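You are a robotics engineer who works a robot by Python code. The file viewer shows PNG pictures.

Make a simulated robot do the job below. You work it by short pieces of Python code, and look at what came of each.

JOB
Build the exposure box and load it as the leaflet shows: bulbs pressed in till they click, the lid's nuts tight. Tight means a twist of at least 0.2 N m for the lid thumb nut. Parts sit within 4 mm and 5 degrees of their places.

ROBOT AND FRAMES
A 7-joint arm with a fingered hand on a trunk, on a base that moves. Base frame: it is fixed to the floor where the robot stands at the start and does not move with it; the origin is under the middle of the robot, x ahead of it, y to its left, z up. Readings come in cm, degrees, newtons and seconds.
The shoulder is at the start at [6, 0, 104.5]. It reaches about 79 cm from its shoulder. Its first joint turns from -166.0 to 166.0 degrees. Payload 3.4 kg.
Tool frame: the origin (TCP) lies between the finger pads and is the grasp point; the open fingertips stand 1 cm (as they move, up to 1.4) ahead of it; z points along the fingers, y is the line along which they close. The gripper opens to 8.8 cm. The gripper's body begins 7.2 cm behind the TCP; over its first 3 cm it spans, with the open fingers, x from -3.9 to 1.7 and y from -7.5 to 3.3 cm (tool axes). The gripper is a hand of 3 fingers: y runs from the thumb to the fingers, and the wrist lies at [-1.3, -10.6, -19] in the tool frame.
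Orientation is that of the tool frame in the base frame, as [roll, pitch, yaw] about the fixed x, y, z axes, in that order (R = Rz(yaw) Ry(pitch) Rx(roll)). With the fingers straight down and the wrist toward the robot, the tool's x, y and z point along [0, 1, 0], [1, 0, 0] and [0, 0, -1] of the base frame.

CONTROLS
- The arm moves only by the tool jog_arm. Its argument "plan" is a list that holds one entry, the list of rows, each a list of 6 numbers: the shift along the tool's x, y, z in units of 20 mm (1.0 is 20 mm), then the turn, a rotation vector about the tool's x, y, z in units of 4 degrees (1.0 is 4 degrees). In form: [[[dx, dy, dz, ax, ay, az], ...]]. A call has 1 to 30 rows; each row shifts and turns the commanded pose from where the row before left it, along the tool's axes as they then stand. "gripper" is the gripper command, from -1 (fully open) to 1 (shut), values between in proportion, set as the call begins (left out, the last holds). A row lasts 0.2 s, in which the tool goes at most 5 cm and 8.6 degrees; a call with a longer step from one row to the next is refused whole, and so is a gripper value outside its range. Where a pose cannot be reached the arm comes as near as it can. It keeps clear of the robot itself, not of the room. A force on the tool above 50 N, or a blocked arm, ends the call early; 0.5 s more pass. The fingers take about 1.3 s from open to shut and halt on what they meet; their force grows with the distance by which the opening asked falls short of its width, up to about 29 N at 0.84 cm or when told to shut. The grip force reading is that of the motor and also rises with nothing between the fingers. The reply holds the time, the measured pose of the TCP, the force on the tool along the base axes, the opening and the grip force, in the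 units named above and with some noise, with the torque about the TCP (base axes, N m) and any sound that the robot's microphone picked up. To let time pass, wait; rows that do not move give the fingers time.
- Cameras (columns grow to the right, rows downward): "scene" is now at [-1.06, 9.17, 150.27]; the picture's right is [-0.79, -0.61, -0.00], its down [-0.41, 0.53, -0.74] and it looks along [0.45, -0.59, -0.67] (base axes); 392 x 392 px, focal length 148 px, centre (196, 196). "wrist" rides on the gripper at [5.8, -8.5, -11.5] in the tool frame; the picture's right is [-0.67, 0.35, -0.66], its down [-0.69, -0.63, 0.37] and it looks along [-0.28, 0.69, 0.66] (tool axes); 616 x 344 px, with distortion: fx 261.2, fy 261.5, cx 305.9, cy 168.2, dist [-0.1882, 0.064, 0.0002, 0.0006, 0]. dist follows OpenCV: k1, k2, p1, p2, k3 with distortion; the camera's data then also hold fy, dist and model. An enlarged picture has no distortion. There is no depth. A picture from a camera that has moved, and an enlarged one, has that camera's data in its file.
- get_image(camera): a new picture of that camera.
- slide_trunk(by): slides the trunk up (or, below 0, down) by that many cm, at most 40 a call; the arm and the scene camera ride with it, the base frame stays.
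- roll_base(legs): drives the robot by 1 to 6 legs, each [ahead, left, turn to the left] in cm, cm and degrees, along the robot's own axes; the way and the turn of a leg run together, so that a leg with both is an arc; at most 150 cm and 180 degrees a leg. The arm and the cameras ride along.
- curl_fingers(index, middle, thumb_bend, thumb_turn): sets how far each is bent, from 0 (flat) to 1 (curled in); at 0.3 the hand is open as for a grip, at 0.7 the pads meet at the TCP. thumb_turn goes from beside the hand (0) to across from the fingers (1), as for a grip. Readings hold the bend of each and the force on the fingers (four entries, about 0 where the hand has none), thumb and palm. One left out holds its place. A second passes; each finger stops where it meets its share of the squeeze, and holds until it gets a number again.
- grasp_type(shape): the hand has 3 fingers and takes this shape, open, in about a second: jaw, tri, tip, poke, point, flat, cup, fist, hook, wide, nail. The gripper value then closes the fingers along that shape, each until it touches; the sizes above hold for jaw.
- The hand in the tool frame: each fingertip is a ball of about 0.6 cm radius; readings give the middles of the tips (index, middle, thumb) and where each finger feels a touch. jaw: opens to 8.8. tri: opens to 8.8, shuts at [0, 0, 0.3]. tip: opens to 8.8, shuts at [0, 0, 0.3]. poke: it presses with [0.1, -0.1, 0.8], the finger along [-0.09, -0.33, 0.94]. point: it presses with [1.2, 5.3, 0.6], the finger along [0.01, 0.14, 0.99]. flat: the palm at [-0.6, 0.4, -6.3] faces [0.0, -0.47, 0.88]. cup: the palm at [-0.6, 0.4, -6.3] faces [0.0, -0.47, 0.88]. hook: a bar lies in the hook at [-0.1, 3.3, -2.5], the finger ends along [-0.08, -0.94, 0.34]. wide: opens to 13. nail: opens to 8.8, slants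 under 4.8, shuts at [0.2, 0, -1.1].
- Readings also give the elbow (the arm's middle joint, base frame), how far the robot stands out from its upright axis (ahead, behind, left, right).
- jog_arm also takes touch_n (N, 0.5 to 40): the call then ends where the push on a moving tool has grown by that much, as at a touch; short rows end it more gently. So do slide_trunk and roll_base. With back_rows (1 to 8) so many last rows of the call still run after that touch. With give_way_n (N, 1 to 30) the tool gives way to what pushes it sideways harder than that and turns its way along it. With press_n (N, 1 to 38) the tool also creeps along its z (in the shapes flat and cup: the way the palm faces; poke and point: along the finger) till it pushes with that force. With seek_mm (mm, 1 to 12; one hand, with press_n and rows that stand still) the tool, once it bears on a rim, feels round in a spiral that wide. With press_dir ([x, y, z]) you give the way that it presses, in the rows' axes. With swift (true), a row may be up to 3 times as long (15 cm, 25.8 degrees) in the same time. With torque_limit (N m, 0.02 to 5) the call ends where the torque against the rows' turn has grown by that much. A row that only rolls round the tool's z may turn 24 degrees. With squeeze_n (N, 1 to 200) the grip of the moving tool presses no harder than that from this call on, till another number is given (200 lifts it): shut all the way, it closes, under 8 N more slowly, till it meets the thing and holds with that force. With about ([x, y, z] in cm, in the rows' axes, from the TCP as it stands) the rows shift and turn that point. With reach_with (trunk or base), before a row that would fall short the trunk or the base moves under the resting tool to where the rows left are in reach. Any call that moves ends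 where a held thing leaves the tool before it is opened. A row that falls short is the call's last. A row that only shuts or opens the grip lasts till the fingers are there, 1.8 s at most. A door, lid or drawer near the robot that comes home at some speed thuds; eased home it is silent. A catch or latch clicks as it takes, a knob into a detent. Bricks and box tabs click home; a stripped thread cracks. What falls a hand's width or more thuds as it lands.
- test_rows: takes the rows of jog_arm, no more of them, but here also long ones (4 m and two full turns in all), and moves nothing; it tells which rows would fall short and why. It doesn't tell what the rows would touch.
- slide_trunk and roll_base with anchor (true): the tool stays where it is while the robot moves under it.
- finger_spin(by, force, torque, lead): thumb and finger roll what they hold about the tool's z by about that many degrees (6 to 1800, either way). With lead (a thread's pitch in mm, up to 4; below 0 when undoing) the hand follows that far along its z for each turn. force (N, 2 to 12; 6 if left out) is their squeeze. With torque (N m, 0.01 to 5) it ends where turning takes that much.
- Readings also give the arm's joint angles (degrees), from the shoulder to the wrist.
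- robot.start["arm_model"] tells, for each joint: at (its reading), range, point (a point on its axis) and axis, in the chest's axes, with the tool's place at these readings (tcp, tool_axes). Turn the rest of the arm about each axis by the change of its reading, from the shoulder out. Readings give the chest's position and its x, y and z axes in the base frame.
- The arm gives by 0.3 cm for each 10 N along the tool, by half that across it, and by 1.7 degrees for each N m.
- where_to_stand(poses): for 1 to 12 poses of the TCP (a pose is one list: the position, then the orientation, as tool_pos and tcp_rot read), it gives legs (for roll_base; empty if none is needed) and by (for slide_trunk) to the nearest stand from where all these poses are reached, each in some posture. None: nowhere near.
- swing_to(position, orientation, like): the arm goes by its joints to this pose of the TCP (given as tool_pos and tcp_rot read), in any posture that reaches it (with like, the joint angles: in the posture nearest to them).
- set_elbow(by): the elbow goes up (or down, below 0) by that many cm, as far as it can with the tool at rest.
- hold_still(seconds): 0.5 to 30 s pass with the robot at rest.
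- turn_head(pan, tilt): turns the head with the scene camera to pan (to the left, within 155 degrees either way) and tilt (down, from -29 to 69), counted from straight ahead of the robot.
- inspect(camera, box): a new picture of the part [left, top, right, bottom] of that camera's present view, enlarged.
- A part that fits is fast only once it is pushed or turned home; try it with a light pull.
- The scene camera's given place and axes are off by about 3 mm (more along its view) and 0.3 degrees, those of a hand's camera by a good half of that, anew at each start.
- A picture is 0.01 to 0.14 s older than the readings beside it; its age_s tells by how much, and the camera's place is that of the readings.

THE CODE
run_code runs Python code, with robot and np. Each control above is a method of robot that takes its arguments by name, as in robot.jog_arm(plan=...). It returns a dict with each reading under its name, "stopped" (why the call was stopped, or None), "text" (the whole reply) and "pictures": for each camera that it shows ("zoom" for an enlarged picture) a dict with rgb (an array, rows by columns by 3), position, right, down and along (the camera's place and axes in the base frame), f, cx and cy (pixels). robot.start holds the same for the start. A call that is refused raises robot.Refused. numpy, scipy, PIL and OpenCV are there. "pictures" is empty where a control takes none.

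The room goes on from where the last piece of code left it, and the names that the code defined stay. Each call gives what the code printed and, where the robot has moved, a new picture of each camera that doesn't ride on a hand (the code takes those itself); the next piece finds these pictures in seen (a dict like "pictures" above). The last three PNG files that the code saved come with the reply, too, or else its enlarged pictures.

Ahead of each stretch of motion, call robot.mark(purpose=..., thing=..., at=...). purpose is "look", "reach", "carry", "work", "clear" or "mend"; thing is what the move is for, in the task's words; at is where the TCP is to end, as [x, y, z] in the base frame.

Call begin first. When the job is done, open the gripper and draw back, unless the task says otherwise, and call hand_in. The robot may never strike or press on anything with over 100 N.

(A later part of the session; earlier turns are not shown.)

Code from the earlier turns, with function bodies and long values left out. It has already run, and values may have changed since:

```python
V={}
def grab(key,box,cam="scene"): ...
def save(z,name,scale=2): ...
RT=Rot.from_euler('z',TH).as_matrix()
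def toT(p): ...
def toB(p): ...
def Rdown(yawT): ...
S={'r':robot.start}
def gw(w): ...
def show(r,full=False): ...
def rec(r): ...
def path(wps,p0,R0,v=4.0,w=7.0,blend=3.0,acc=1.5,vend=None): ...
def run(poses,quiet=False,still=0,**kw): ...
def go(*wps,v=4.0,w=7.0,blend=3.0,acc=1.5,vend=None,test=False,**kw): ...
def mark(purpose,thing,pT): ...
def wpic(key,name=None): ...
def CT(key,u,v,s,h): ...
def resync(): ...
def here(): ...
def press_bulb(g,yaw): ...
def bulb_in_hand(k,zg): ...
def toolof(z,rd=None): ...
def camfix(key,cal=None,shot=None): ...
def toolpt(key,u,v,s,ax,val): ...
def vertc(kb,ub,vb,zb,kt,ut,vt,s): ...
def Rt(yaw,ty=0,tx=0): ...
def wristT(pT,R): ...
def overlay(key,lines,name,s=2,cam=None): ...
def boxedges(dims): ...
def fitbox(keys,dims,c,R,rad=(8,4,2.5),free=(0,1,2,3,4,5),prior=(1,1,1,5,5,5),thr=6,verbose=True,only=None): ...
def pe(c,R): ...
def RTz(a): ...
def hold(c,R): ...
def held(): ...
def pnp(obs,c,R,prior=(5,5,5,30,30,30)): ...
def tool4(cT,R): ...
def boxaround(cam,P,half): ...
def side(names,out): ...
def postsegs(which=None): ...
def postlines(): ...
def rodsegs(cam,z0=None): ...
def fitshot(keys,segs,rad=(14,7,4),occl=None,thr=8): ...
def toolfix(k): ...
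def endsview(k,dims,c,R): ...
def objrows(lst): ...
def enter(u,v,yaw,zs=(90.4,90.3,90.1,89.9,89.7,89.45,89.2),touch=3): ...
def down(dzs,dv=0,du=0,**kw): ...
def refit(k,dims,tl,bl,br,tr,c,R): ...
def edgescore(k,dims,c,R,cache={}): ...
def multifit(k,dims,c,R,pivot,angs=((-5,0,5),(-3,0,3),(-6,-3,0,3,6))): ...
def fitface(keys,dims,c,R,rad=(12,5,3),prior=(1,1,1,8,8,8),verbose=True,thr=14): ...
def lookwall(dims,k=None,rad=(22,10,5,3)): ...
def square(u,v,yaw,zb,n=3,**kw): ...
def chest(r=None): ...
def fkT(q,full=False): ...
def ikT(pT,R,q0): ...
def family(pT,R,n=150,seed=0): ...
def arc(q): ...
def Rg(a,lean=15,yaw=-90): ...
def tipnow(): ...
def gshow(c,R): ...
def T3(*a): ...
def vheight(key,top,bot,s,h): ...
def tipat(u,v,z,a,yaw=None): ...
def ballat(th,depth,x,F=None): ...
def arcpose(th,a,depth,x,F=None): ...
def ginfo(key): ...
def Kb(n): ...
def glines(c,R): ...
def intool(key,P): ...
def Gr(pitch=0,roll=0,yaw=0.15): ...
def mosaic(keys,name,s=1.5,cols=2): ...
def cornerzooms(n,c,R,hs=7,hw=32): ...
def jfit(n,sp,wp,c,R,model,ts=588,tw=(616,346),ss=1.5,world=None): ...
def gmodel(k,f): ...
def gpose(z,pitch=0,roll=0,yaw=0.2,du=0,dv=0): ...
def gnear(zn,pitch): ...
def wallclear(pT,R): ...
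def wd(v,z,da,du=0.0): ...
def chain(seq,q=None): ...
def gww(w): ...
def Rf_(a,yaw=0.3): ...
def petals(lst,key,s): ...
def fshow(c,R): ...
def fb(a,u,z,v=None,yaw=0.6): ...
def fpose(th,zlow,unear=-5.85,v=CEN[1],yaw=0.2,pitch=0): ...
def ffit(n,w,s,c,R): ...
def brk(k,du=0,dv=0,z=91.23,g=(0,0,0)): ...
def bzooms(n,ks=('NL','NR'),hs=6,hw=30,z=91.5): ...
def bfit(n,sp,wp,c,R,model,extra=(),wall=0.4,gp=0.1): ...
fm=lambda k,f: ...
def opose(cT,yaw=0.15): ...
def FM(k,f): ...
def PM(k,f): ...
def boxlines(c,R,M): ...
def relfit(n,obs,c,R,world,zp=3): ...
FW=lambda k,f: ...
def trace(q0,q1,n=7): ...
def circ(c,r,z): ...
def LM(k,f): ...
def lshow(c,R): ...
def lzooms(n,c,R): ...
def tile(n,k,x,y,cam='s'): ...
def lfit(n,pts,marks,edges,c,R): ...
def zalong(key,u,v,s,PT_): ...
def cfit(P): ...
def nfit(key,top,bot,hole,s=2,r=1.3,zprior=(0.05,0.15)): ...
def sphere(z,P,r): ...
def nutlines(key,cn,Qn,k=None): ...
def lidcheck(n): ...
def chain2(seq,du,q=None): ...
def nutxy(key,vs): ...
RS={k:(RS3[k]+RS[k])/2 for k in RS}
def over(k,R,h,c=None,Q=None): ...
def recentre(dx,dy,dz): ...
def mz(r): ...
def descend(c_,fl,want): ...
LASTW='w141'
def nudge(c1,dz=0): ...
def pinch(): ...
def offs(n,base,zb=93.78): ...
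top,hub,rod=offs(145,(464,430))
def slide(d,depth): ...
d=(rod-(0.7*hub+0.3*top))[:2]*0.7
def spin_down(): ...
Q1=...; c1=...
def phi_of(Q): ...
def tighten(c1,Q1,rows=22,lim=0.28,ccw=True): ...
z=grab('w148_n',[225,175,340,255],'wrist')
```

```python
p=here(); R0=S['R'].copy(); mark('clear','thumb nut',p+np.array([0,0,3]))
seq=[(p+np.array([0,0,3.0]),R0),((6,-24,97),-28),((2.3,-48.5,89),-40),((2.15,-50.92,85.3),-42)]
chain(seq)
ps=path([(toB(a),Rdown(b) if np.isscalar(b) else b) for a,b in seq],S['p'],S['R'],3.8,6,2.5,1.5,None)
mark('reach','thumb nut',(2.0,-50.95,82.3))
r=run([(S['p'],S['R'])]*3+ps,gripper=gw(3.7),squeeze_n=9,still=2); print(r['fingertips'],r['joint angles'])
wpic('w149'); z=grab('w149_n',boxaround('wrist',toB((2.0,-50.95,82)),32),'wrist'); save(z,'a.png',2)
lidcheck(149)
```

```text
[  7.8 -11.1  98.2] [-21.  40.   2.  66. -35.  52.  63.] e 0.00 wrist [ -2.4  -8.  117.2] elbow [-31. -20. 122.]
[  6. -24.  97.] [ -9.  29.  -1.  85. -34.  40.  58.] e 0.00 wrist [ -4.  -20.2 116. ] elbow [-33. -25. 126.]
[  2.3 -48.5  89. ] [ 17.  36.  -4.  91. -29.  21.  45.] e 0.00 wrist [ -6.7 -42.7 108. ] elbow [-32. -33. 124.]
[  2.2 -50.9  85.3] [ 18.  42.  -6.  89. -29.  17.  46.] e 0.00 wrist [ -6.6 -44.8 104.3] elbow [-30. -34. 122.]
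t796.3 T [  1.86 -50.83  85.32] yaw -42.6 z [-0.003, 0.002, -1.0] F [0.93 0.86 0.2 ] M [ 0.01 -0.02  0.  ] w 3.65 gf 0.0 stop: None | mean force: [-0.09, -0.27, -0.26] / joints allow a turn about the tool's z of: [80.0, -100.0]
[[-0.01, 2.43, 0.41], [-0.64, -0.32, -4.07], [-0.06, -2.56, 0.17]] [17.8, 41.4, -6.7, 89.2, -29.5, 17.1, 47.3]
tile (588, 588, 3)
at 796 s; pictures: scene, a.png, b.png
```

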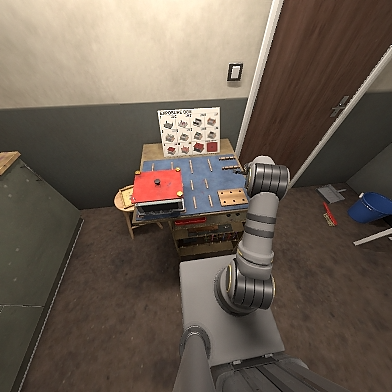

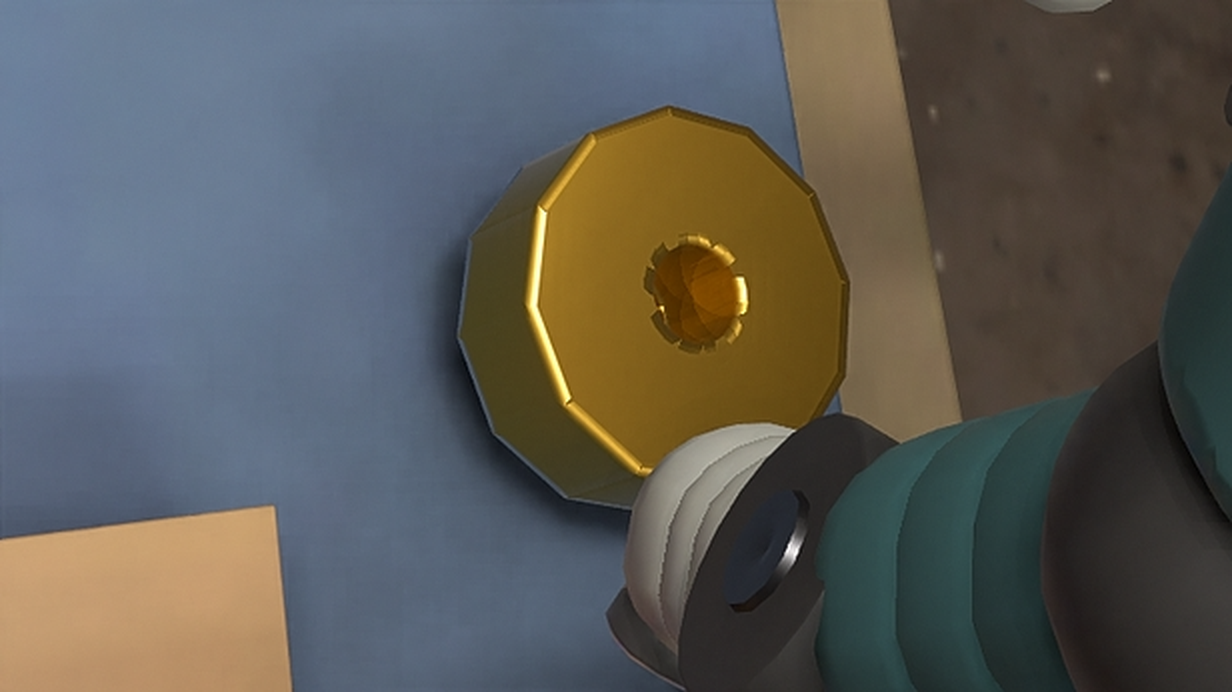

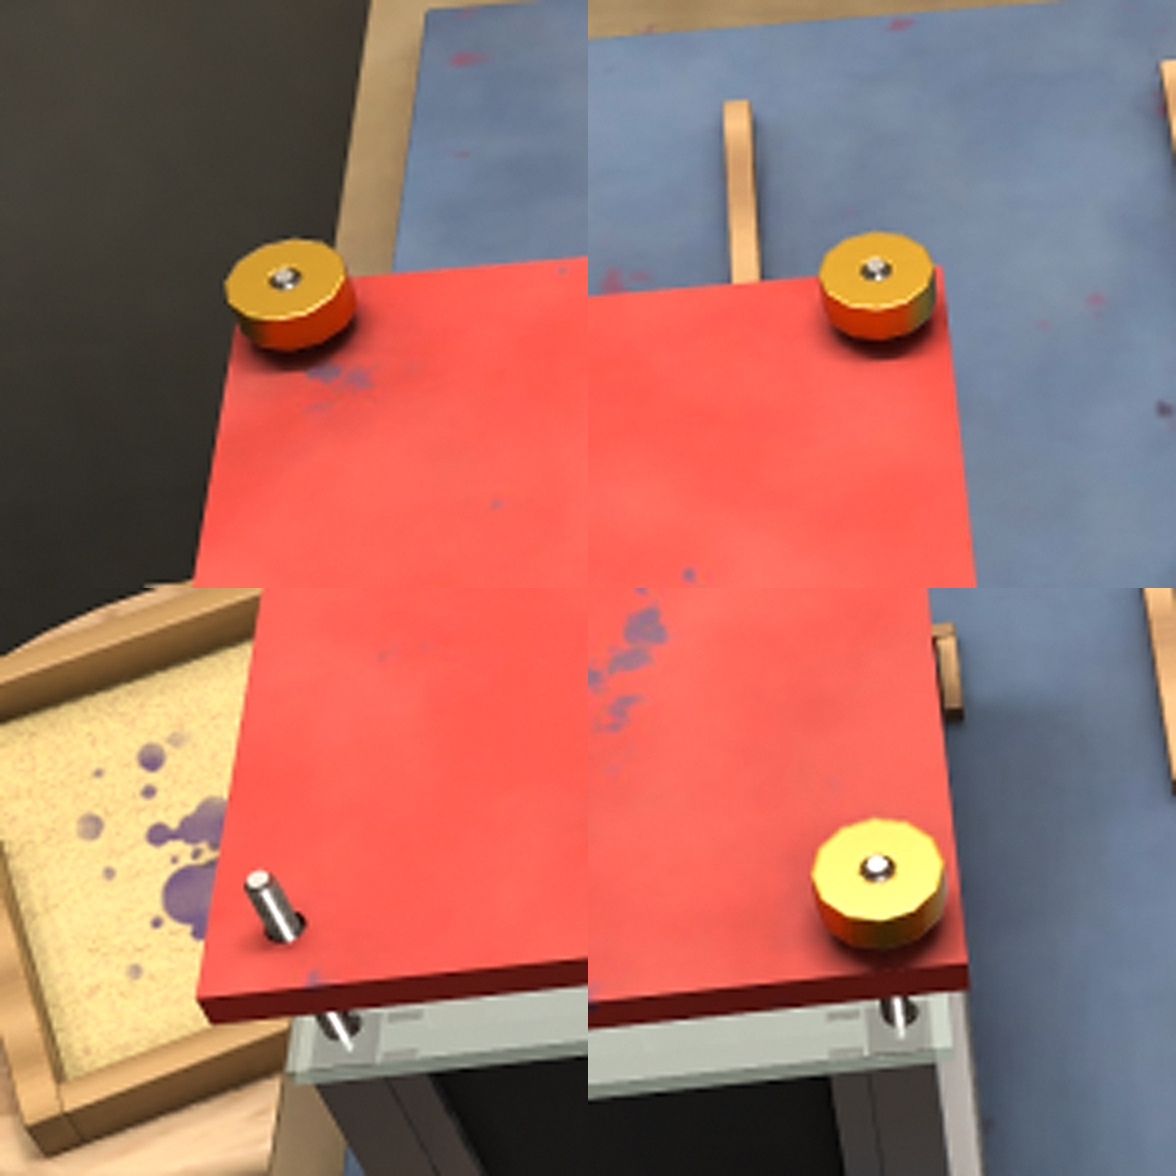

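```python
c_,fl=nutxy('w149_n',[(670,105),(752,128),(816,194),(850,282),(845,378),(589,132),(537,206),(527,305),(565,405),(640,473)])
def descend(c_,fl,want,f=0.9):
    yw=fl+30*np.round((want-fl)/30); R=Rdown(yw)
    err=here()-toT(toolof(V[LASTW])[0])
    tg=np.array([c_[0],c_[1],82.27])-RT.T@R@np.array([-0.17,0,0])+f*err
    print(yw,tg.round(2)); return go((tg,R),v=1.0,w=7,acc=0.6,touch_n=3)
LASTW='w149'; r=descend(c_,fl,-20)
wpic('w150'); z=grab('w150_n',[225,175,340,255],'wrist'); save(z,'a.png',2)
```

```text
centre [  1.89 -51.03] r 1.290 flat normals at -15.1 + 30k tcp [  1.87 -50.83  85.38] cmd [  2.15 -50.92  85.3 ]
-15.096800530285757 [  2.18 -50.95  82.19]
t798.3 T [  2.05 -50.87  82.43] yaw -15.7 z [-0.006, -0.0, -1.0] F [ 0.21 -0.23 -0.2 ] M [-0.   -0.01  0.01] w 3.65 gf 0.0 stop: None | joints allow a turn about the tool's z of: [100.0, -70.0]
at 798 s; pictures: scene, a.png
```

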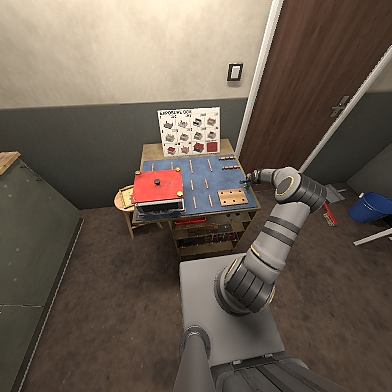

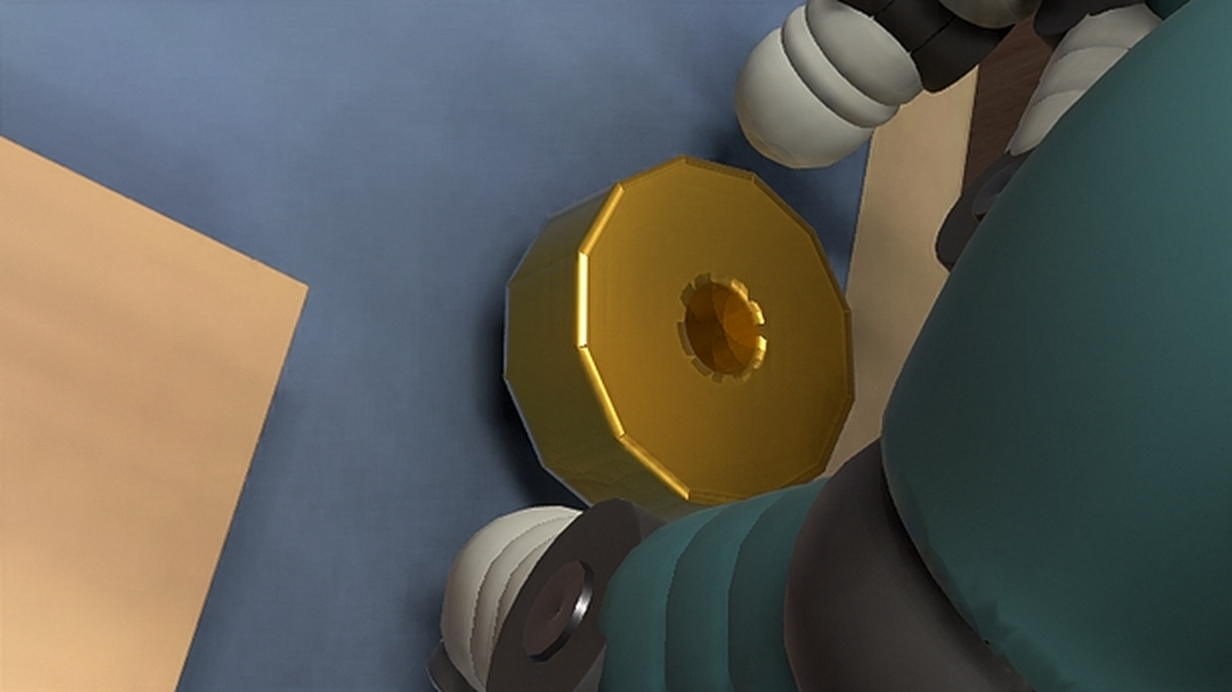

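```python
c1,Q1=nfit('w150_n',{0:(579,347),1:(578,251),2:(619,182),3:(684,155),4:(755,173),5:(816,230),6:(851,310),7:(854,399),11:(620,436)},{0:(503,376),1:(506,285),2:(548,217),11:(541,465)},(722,327),zprior=(0.17,0.01))
r=pinch()
wpic('w151'); z=grab('w151_n',[225,175,340,255],'wrist'); save(z,'a.png',2)
```

```text
nut top [-0.17 -0.02  0.17] tilt x,y [-0.1  0.2] phi 14.2 hub bottom [-0.17 -0.02  1.67] res 1.6
t800.0 T [  2.01 -50.89  82.26] yaw -15.7 z [-0.006, -0.0, -1.0] F [-0.01  0.98  0.7 ] M [-0.03  0.01 -0.01] w 1.85 gf 9.1 stop: None | mean force: [0.18, 0.15, 0.0] / touch: [[0.03, 1.03, 0.31], -, [-0.05, -1.38, 0.13]] / joints allow a turn about the tool's z of: [100.0, -70.0]
[9.0, 0.0, 0.1, 0.0, 9.1, 0.0] [[-0.05, 1.39, 0.32], [-0.74, -0.24, -4.58], [0.05, -1.79, 0.14]]
at 800 s; pictures: scene, a.png
```

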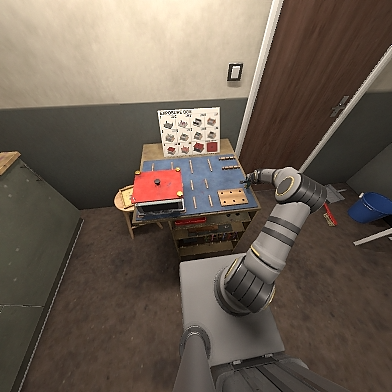

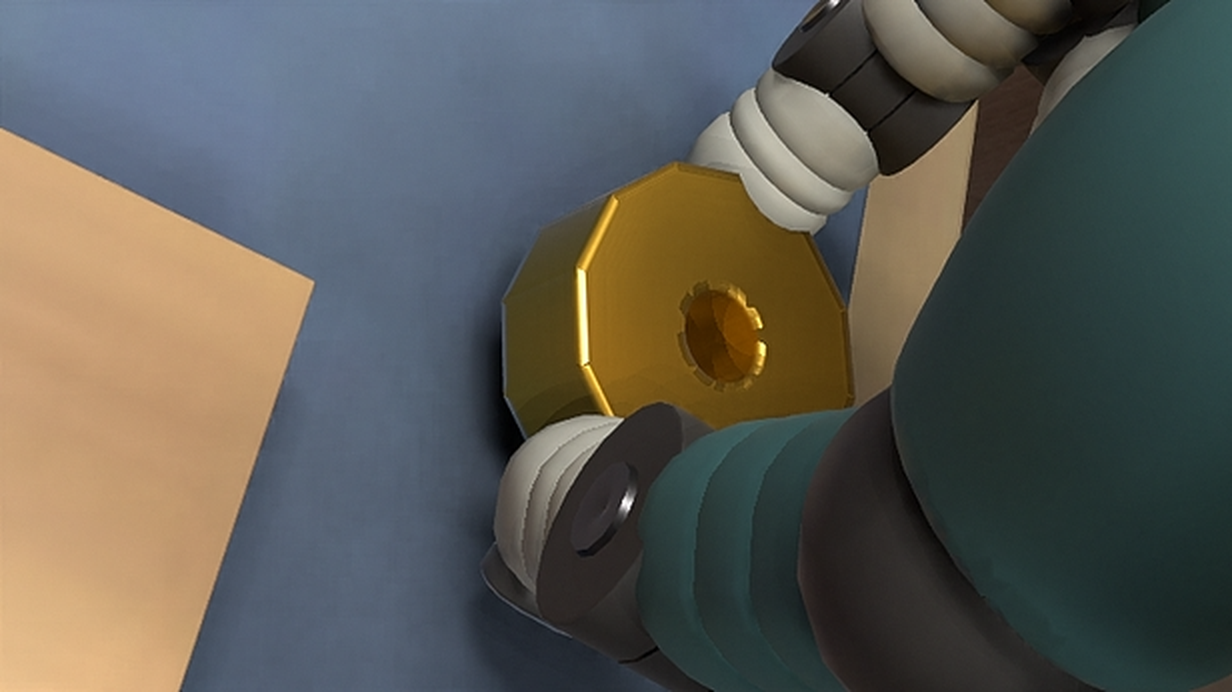

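```python
cn,Qn=nfit('w151_n',{0:(579,366),1:(577,268),2:(612,195),3:(675,161),6:(847,311),7:(854,401)},{0:(503,395),1:(501,301),2:(540,228)},(722,336),zprior=(0.12,0.02))
resync(); p=here(); Rn=Rdown(38)
seq=[(p+np.array([0,0.6,6]),-15.7),((-1,-28,98),0),((-6.5,-4,100),22),((-9,8,99.5),36),(over('NL',Rn,0.85),Rn)]
chain(seq)
mark('carry','thumb nut',seq[-1][0])
r=go(*seq,v=3.6,w=6,acc=1.0,blend=3.0,still=2); print(r['finger forces'],r['fingertips'],r['joint angles'])
wpic('w152'); z=grab('w152_n',[225,175,340,255],'wrist'); overlay('w152_n',nutlines('w152_n',cn,Qn,'NL'),'a.png',2)
z=grab('s152_n',boxaround('scene',toB(RS['NL']),8)); save(z,'b.png',2)
```

```text
nut top [-0.17 -0.13  0.13] tilt x,y [-0.2  1.1] phi 11.1 hub bottom [-0.14 -0.12  1.63] res 1.6
[  2.  -50.3  88.3] [ 51.  42.  31.  89. -31.  19.   8.] e 0.01 wrist [ -8.5 -48.7 107.3] elbow [-35. -41. 122.]
[ -1. -28.  98.] [ 44.  16.  45. 108. -23.  24.  15.] e 0.00 wrist [-11.6 -29.3 117. ] elbow [-40. -32. 129.]
[ -6.5  -4.  100. ] [ 17.  16.  51. 106. -35.  31.  32.] e 0.00 wrist [-15.8  -9.2 119. ] elbow [-39. -27. 129.]
[-9.   8.  99.5] [ -2.  29.  50.  92. -45.  36.  35.] e 0.00 wrist [-16.8   0.7 118.5] elbow [-34. -24. 126.]
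[-9.2 10.2 97.7] [ -7.  33.  48.  90. -49.  36.  37.] e 0.00 wrist [-16.7   2.6 116.7] elbow [-33. -23. 125.]
t805.8 T [-9.37 10.19 97.63] yaw 37.8 z [0.004, 0.001, -1.0] F [-0.38  0.6  -0.4 ] M [-0.01  0.03  0.  ] w 1.79 gf 8.6 stop: None | mean force: [0.2, 0.08, -0.46] / touch: [[0.04, 1.04, 0.33], -, [0.01, -1.34, 0.24]] / joints allow a turn about the tool's z of: [90.0, -90.0]
[8.8, 0.1, 0.1, 0.0, 8.8, 0.0] [[-0.05, 1.39, 0.32], [-0.77, -0.19, -4.85], [0.03, -1.65, 0.24]] [-6.8, 33.4, 48.0, 90.0, -49.5, 35.7, 37.6]
at 806 s; pictures: scene, a.png, b.png
```

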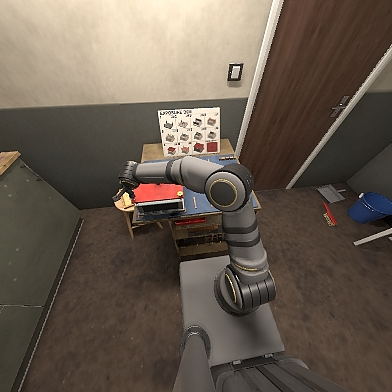

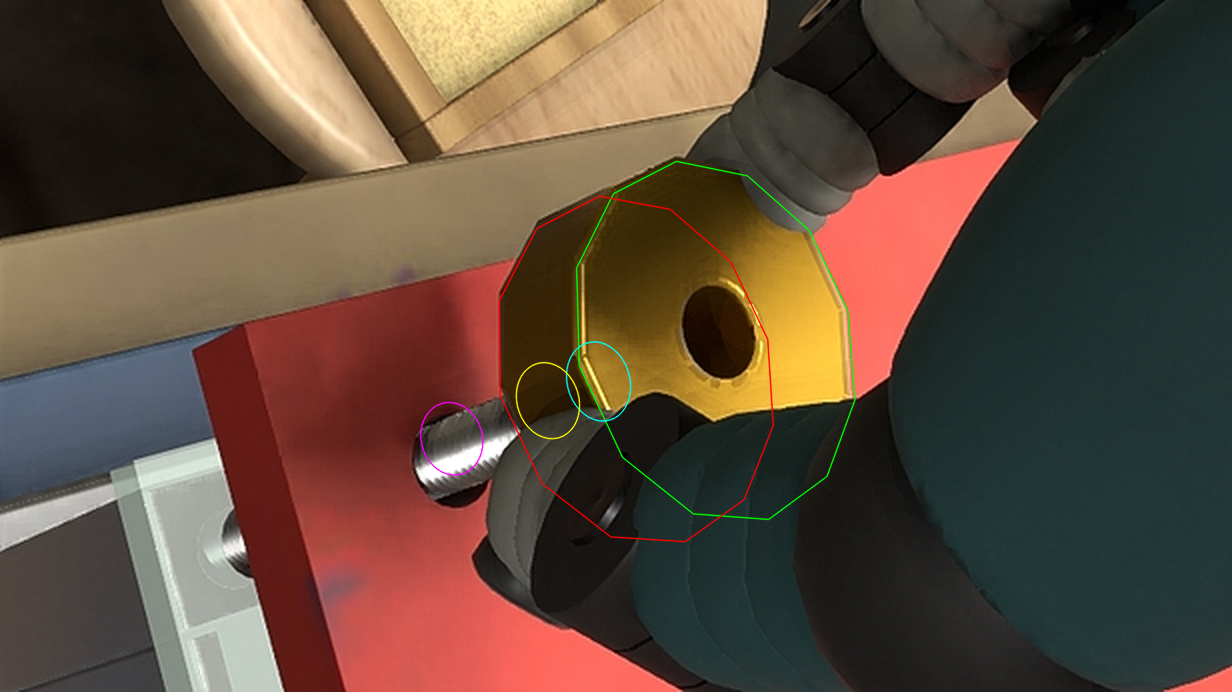

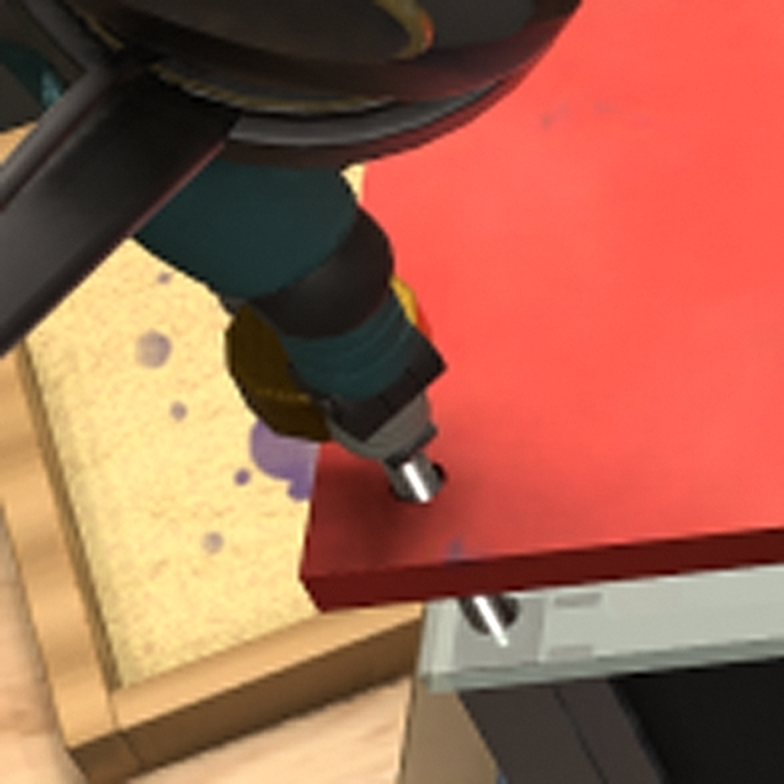

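```python
cn,Qn=nfit('w152_n',{0:(580,357),1:(578,263),2:(613,191),3:(675,157),6:(845,307),7:(851,397)},{0:(500,386),1:(498,293),2:(538,220)},(719,331),zprior=(0.1,0.02))
top,hub,rod=offs(152,(450,455),93.74)
print('corner',CT('w152_n',243,324,2,93.74).round(2),'scene corner',CT('s152_n',300,579,2,93.74).round(2), T3(('w152_n',243,324,2),('s152_n',300,579,2)), T3(('w152_n',450,460,2),('s152_n',419,482,2)))
p=here(); d=np.array([*(rod-hub)[:2]*0.85,-0.45]); print(d.round(2))
r=run([(toB(p+d*a),S['R']) for a in (0.4,0.8,1.0)],still=1)
wpic('w153'); z=grab('w153_n',[225,175,340,255],'wrist'); overlay('w153_n',nutlines('w153_n',cn,Qn,'NL'),'a.png',2)
z=grab('s153_n',boxaround('scene',toB(RS['NL']),8)); overlay('s153_n',nutlines('s153_n',cn,Qn,'NL'),'b.png',2)
```

```text
nut top [-0.14 -0.11  0.11] tilt x,y [-0.   2.2] phi 11.3 hub bottom [-0.08 -0.11  1.61] res 1.9
top-rod [-0.09  0.11  3.77] hub-rod [-0.12  0.16  2.27] rod [-9.25  9.88 93.74]
corner [-10.77  11.32  93.74] scene corner [-10.77  11.42  93.74] (array([-10.96,  11.3 ,  94.02]), np.float64(0.02)) (array([-9.48,  9.83, 94.06]), np.float64(0.0))
[ 0.1  -0.14 -0.45]
t806.8 T [-9.18 10.03 97.18] yaw 37.8 z [0.004, 0.001, -1.0] F [-0.3  -0.79 -1.1 ] M [ 0.01  0.04 -0.01] w 1.81 gf 9.1 stop: None | touch: [[-0.03, 1.16, 0.33], -, [-0.12, -1.3, 0.19]] / joints allow a turn about the tool's z of: [90.0, -90.0]
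at 807 s; pictures: scene, a.png, b.png
```

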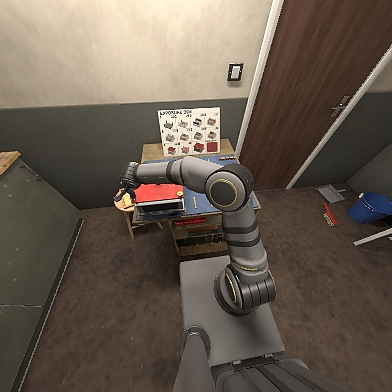

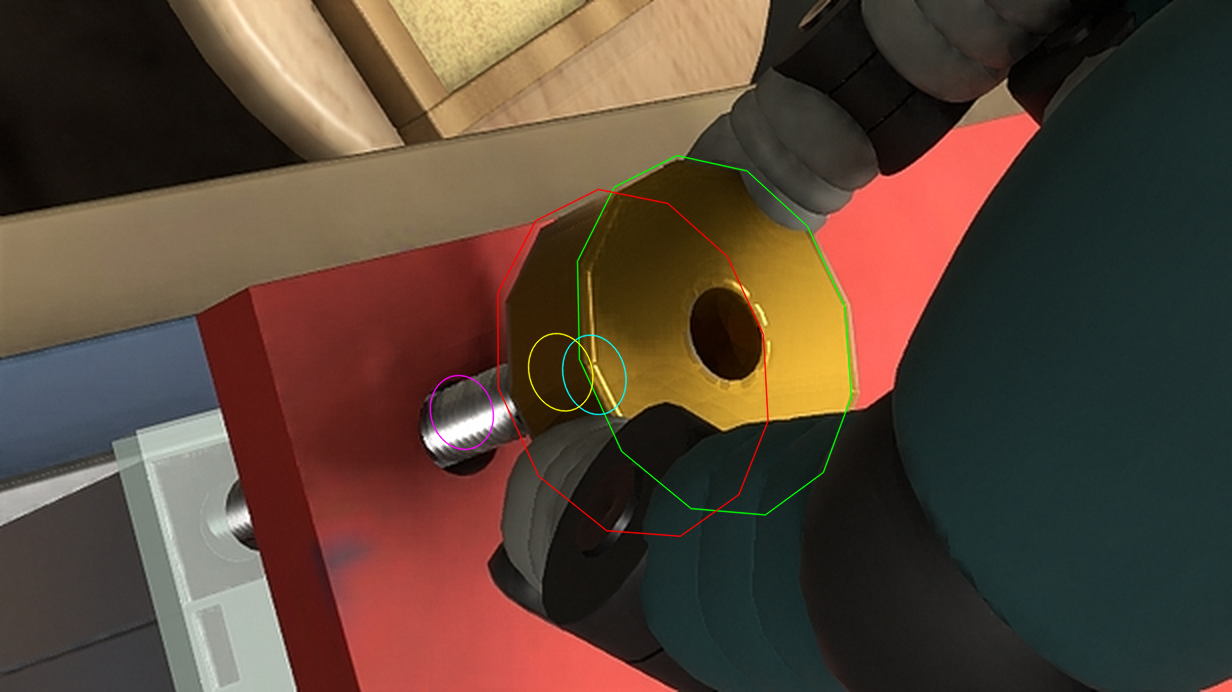

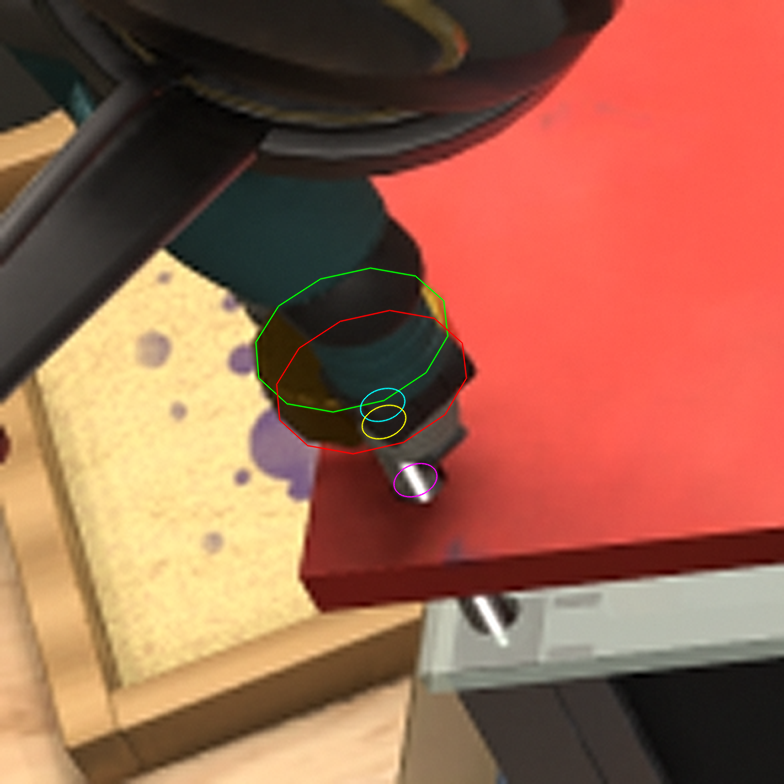

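```python
print(here())
```

```text
[-9.09 10.05 97.28]
at 807 s; pictures: none, as the robot has not moved
```

```python
cn,Qn=nfit('w153_n',{0:(590,365),1:(586,270),2:(614,196),3:(682,159),6:(851,305),7:(859,397)},{1:(506,302),2:(545,223)},(727,333),zprior=(0.1,0.02))
top,hub,rod=offs(153,(457,422),93.74)
print(top,hub)
nutlines('w153_n',cn,Qn,'NL')
```

```text
nut top [-0.2  -0.09  0.11] tilt x,y [-0.2  2.3] phi 9.8 hub bottom [-0.14 -0.08  1.6 ] res 3.2
top-rod [ 0.13 -0.13  3.32] hub-rod [ 0.1  -0.08  1.82] rod [-9.26  9.94 93.74]
[-9.13  9.81 97.06] [-9.16  9.86 95.56]
at 807 s; pictures: none, as the robot has not moved
```

```python
save(V['w153_n'],'a.png',2)
```

```text
at 807 s; pictures: a.png
```

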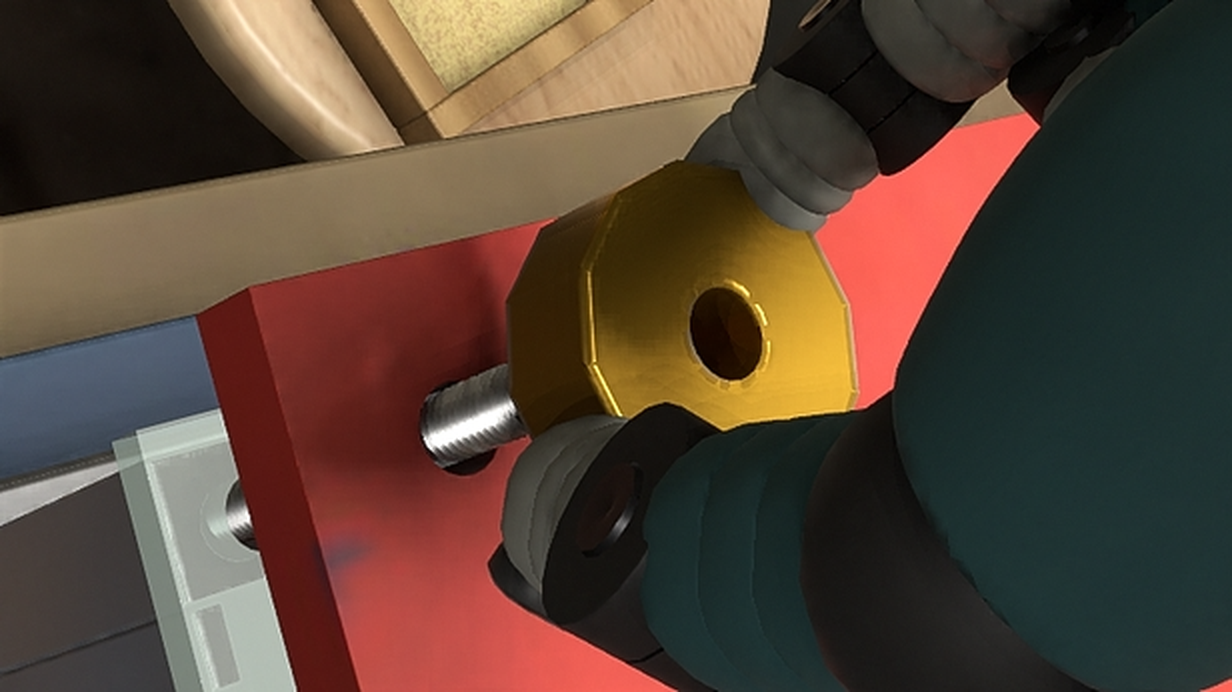

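```python
d=(rod-(0.7*hub+0.3*top))[:2]*0.7
print(d)
r=slide(d,top[2]-95.58+0.1)
print(here())
wpic('w154'); grab('w154_n',[225,175,340,255],'wrist'); save(V['w154_n'],'a.png',2)
```

```text
[-0.08  0.07]
t809.8 T [-9.2  10.14 95.74] yaw 37.8 z [0.004, 0.001, -1.0] F [2.09 0.73 0.9 ] M [ 0.04 -0.02  0.  ] w 1.78 gf 9.7 stop: stopped in row 12: the force on the tool changed by as much as was asked; the commanded pose now lies on the row's line, as far along as the tool got | touch: [[0.02, 1.08, 0.27], -, [-0.01, -1.31, 0.21]] / joints allow a turn about the tool's z of: [90.0, -90.0] / stopped in row 12: the force on the tool changed by as much as was asked; the commanded pose now lies on the row's line, as far along as the tool got
[9.9, 0.1, 0.1, 0.1, 8.4, 0.0]
[-9.2  10.14 95.74]
at 810 s; pictures: scene, a.png
```

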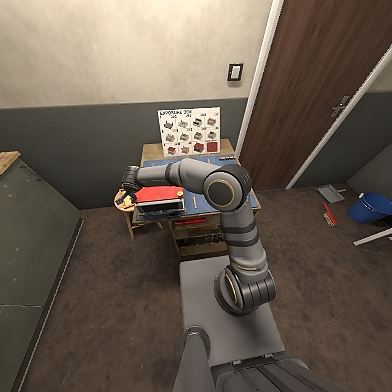

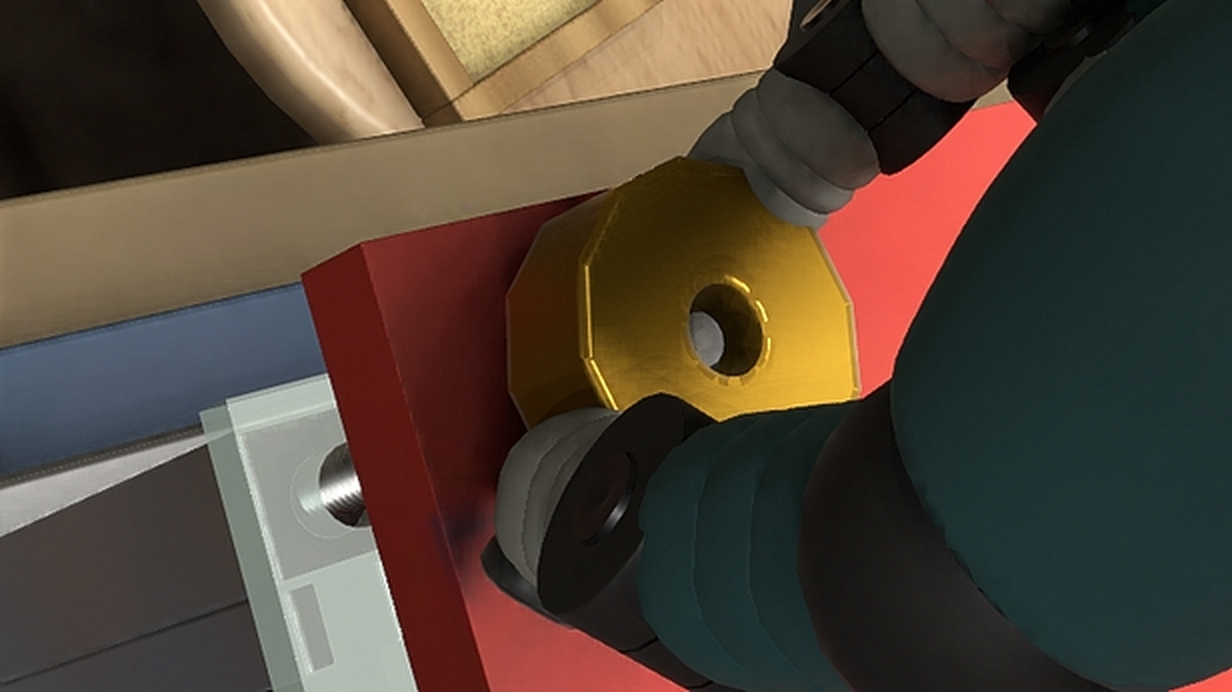

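```python
r=spin_down()
print(here())
wpic('w155'); grab('w155_n',[225,175,340,255],'wrist'); save(V['w155_n'],'a.png',2)
```

```text
t861.3 T [-9.29 10.13 95.39] yaw 37.8 z [0.004, 0.001, -1.0] F [0.03 0.67 0.  ] M [ 0.03 -0.01  0.01] w 2.14 gf 0.1 stop: None | fingers rolled: 1051.0 / strokes: 26
t874.1 T [-9.27 10.1  95.39] yaw 38.0 z [0.004, -0.002, -1.0] F [-0.89  0.03 -0.4 ] M [-0.02 -0.02  0.01] w 2.7 gf 0.2 stop: the twist at the wrist rose to the torque asked for | mean force: [-1.25, -0.4, 0.08] / fingers rolled: 201.0 / strokes: 5 / stopped: the twist at the wrist rose to the torque asked for
[-9.25 10.09 95.37]
at 874 s; pictures: scene, a.png
```

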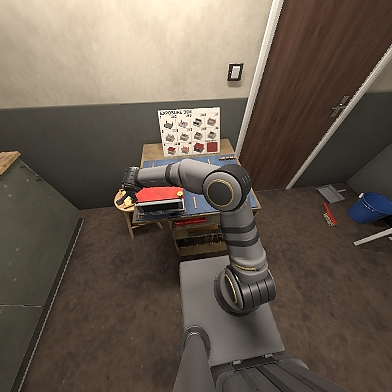

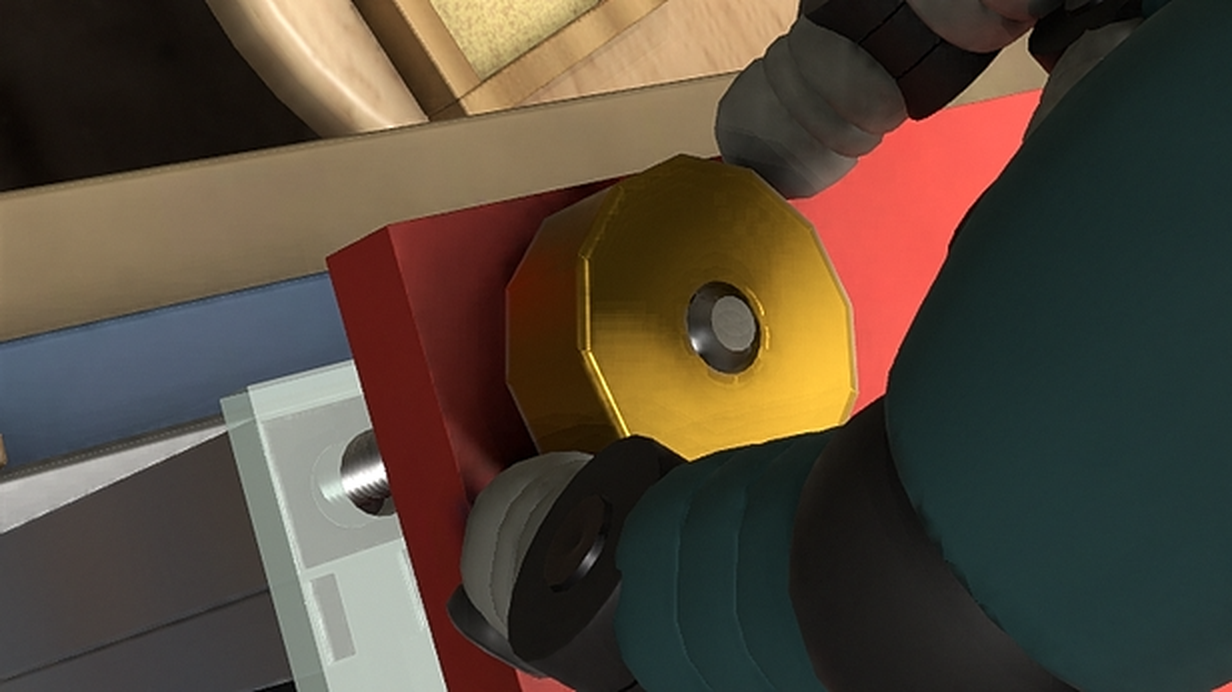

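```python
c1,Q1=nfit('w155_n',{11:(624,436),0:(586,349),1:(583,258),2:(617,185),3:(684,155),6:(852,296),7:(857,391)},{0:(507,383),1:(507,291),2:(546,218)},(724,327),zprior=(0.15,0.05))
print(phi_of(Q1))
pp,Rr=toolof(V['w155']); print(toT(pp+Rr@c1))
```

```text
nut top [-0.23  0.07  0.26] tilt x,y [-0.4  0.3] phi 12.0 hub bottom [-0.22  0.08  1.76] res 3.8
12.02373478357179
[-9.06  9.95 95.11]
at 874 s; pictures: none, as the robot has not moved
```

```python
r=tighten(c1,Q1)
print(here())
wpic('w156'); grab('w156_n',[225,175,340,255],'wrist'); save(V['w156_n'],'a.png',2)
```

```text
turn -3.0 shift [-0.13  0.05]
t876.6 T [-9.05 10.16 95.18] yaw 41.1 z [0.004, -0.001, -1.0] F [-0.22  0.01  0.3 ] M [0.01 0.05 0.05] w 1.6 gf 29.2 stop: None | mean force: [0.2, -0.13, 0.2] / touch: [[-0.1, 1.1, 0.28], -, [0.03, -1.38, 0.24]] / joints allow a turn about the tool's z of: [100.0, -90.0]
[27.5, 0.1, 0.1, 0.0, 27.2, 0.0]
t882.4 T [-9.    9.92 95.29] yaw -24.3 z [0.001, -0.006, -1.0] F [-1.29 -4.43  1.1 ] M [0.   0.   0.22] w 1.49 gf 28.9 stop: None | touch: [[-0.02, 1.09, 0.3], -, [0.01, -1.41, 0.21]] / joints allow a turn about the tool's z of: [30.0, -150.0]
[29.7, 0.0, 0.0, 0.0, 30.8, 0.0]
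[-9.02  9.93 95.28]
at 882 s; pictures: scene, a.png
```

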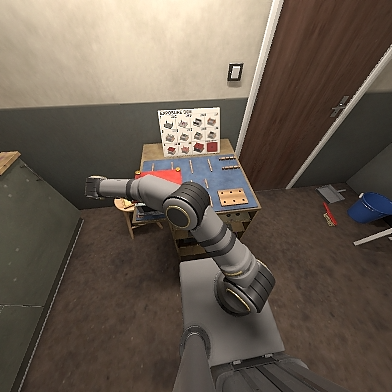

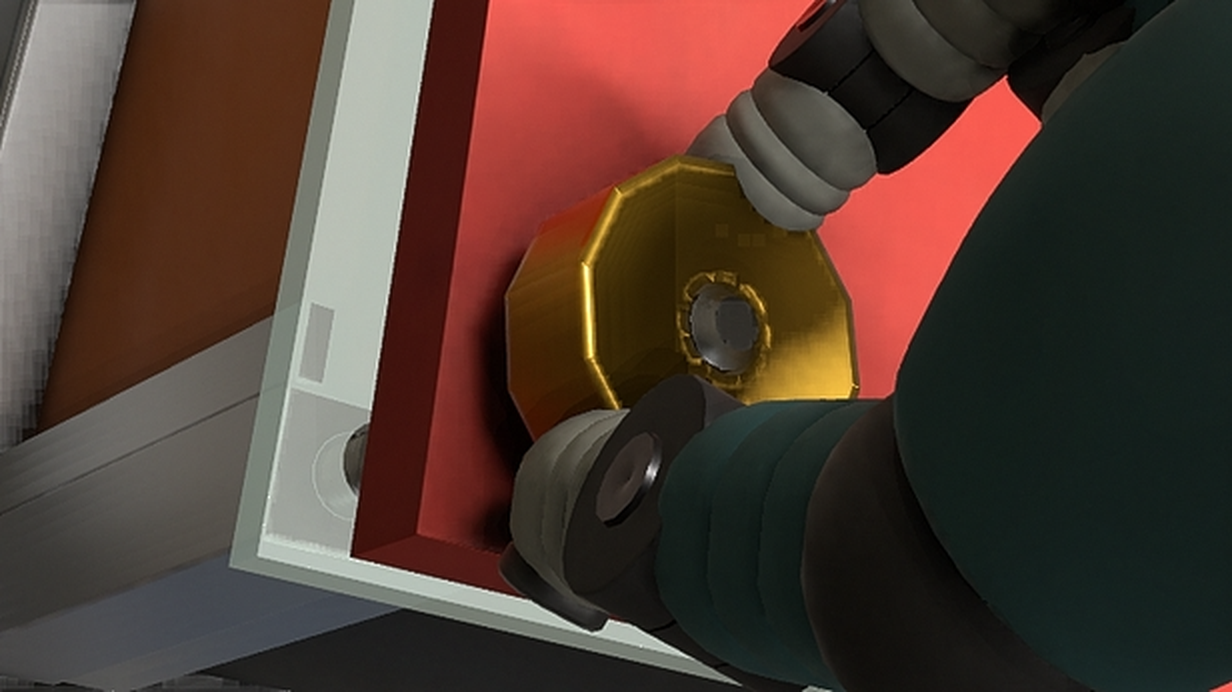

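```python
print(S['r']['joints'] if 'joints' in S['r'] else [k for k in S['r']])
plan=[[[0,0,0,0,0,0.6]]*9+[[0.]*6]]
print(robot.test_rows(plan=plan)['text'])
mark('work','thumb nut',here())
r=rec(robot.jog_arm(plan=plan,about=[-0.15,0.0,0.5],torque_limit=0.07)); show(r); resync(); print(r['finger forces'])
wpic('w157'); grab('w157_n',[225,175,340,255],'wrist'); save(V['w157_n'],'a.png',2)
```

```text
['stopped', 'text', 'time', 'tool_pos', 'tcp_rot', 'contact_force', 'ft_torque', 'grip_width', 'gripper_force', 'shape', 'bend', 'finger forces', 'fingertips', 'touch', 'joint angles', 'elbow', "joints allow a turn about the tool's z of", 'trunk travel left (down, up)', 'robot x, y, heading', 'stands out', 'chest position', 'chest axes', 'head pan, tilt', 'pictures']
every row is in reach
fingertips at the last pose, as now bent (base frame): [[53.0, 4.5, 95.0], [51.9, 5.7, 100.2], [52.0, 7.3, 95.1]]
t884.7 T [-8.98  9.88 95.29] yaw -46.0 z [-0.0, -0.002, -1.0] F [-3.14 -4.94  0.3 ] M [-0.02 -0.02  0.21] w 1.48 gf 28.8 stop: None | touch: [[0.05, 1.06, 0.33], -, [-0.1, -1.29, 0.21]] / joints allow a turn about the tool's z of: [10.0, -170.0]
[30.1, 0.1, 0.0, 0.1, 30.7, 0.1]
at 885 s; pictures: scene, a.png
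```

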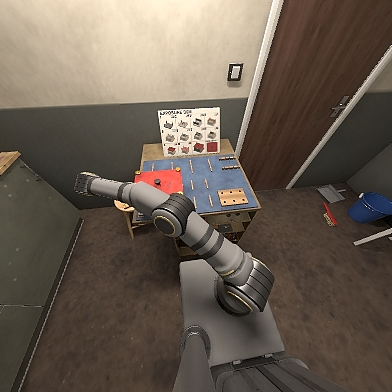

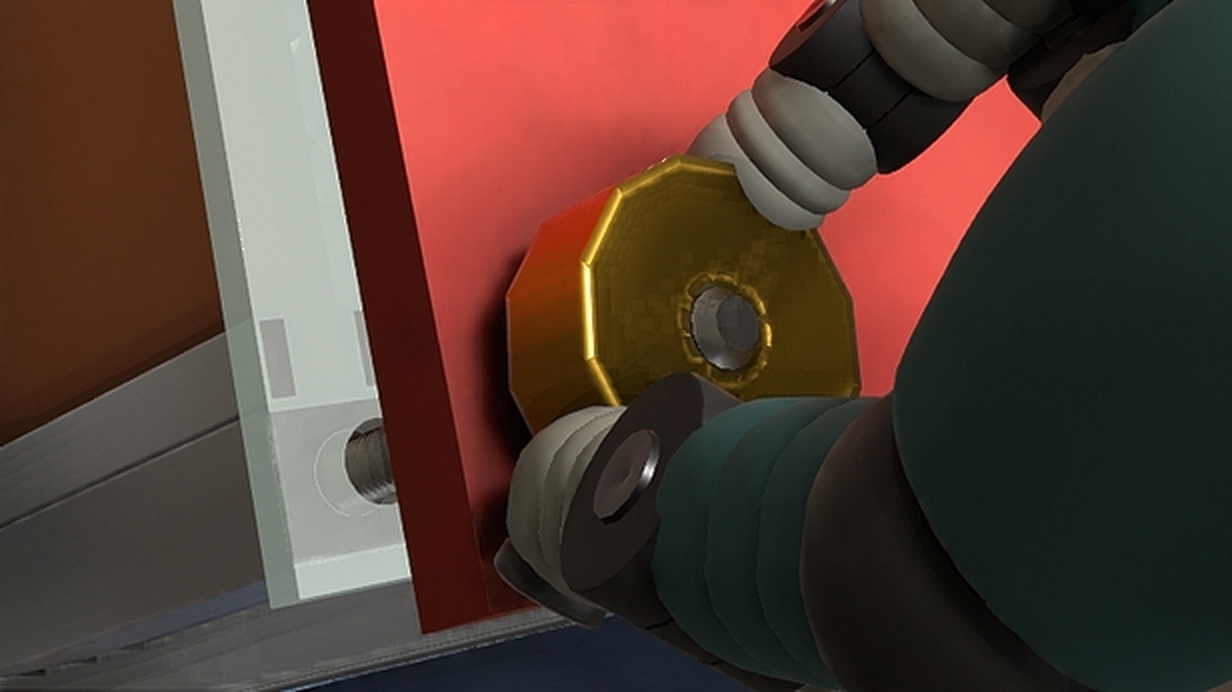

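```python
g=robot.get_image(camera='wrist'); print([k for k in g]); print(g['text'][:600])
print(S['r']['joint angles'])
print([k for k in V if k.endswith('_n')][-30:])
```

```text
['stopped', 'text', 'taken', 'pictures']
taken
[-45.2, 54.8, 19.5, 48.4, -51.4, 90.7, 109.6]
['w134_n', 's134_n', 'w135_n', 's135_n', 'w136_n', 'w137_n', 'w138_n', 'w139_n', 'w140_n', 'w141_n', 'w142_n', 'w143_n', 'w144_n', 's144_n', 'w145_n', 's145_n', 'w146_n', 'w147_n', 'w148_n', 'w149_n', 'w150_n', 'w151_n', 'w152_n', 's152_n', 'w153_n', 's153_n', 'w154_n', 'w155_n', 'w156_n', 'w157_n']
at 885 s; pictures: none, as the robot has not moved
```

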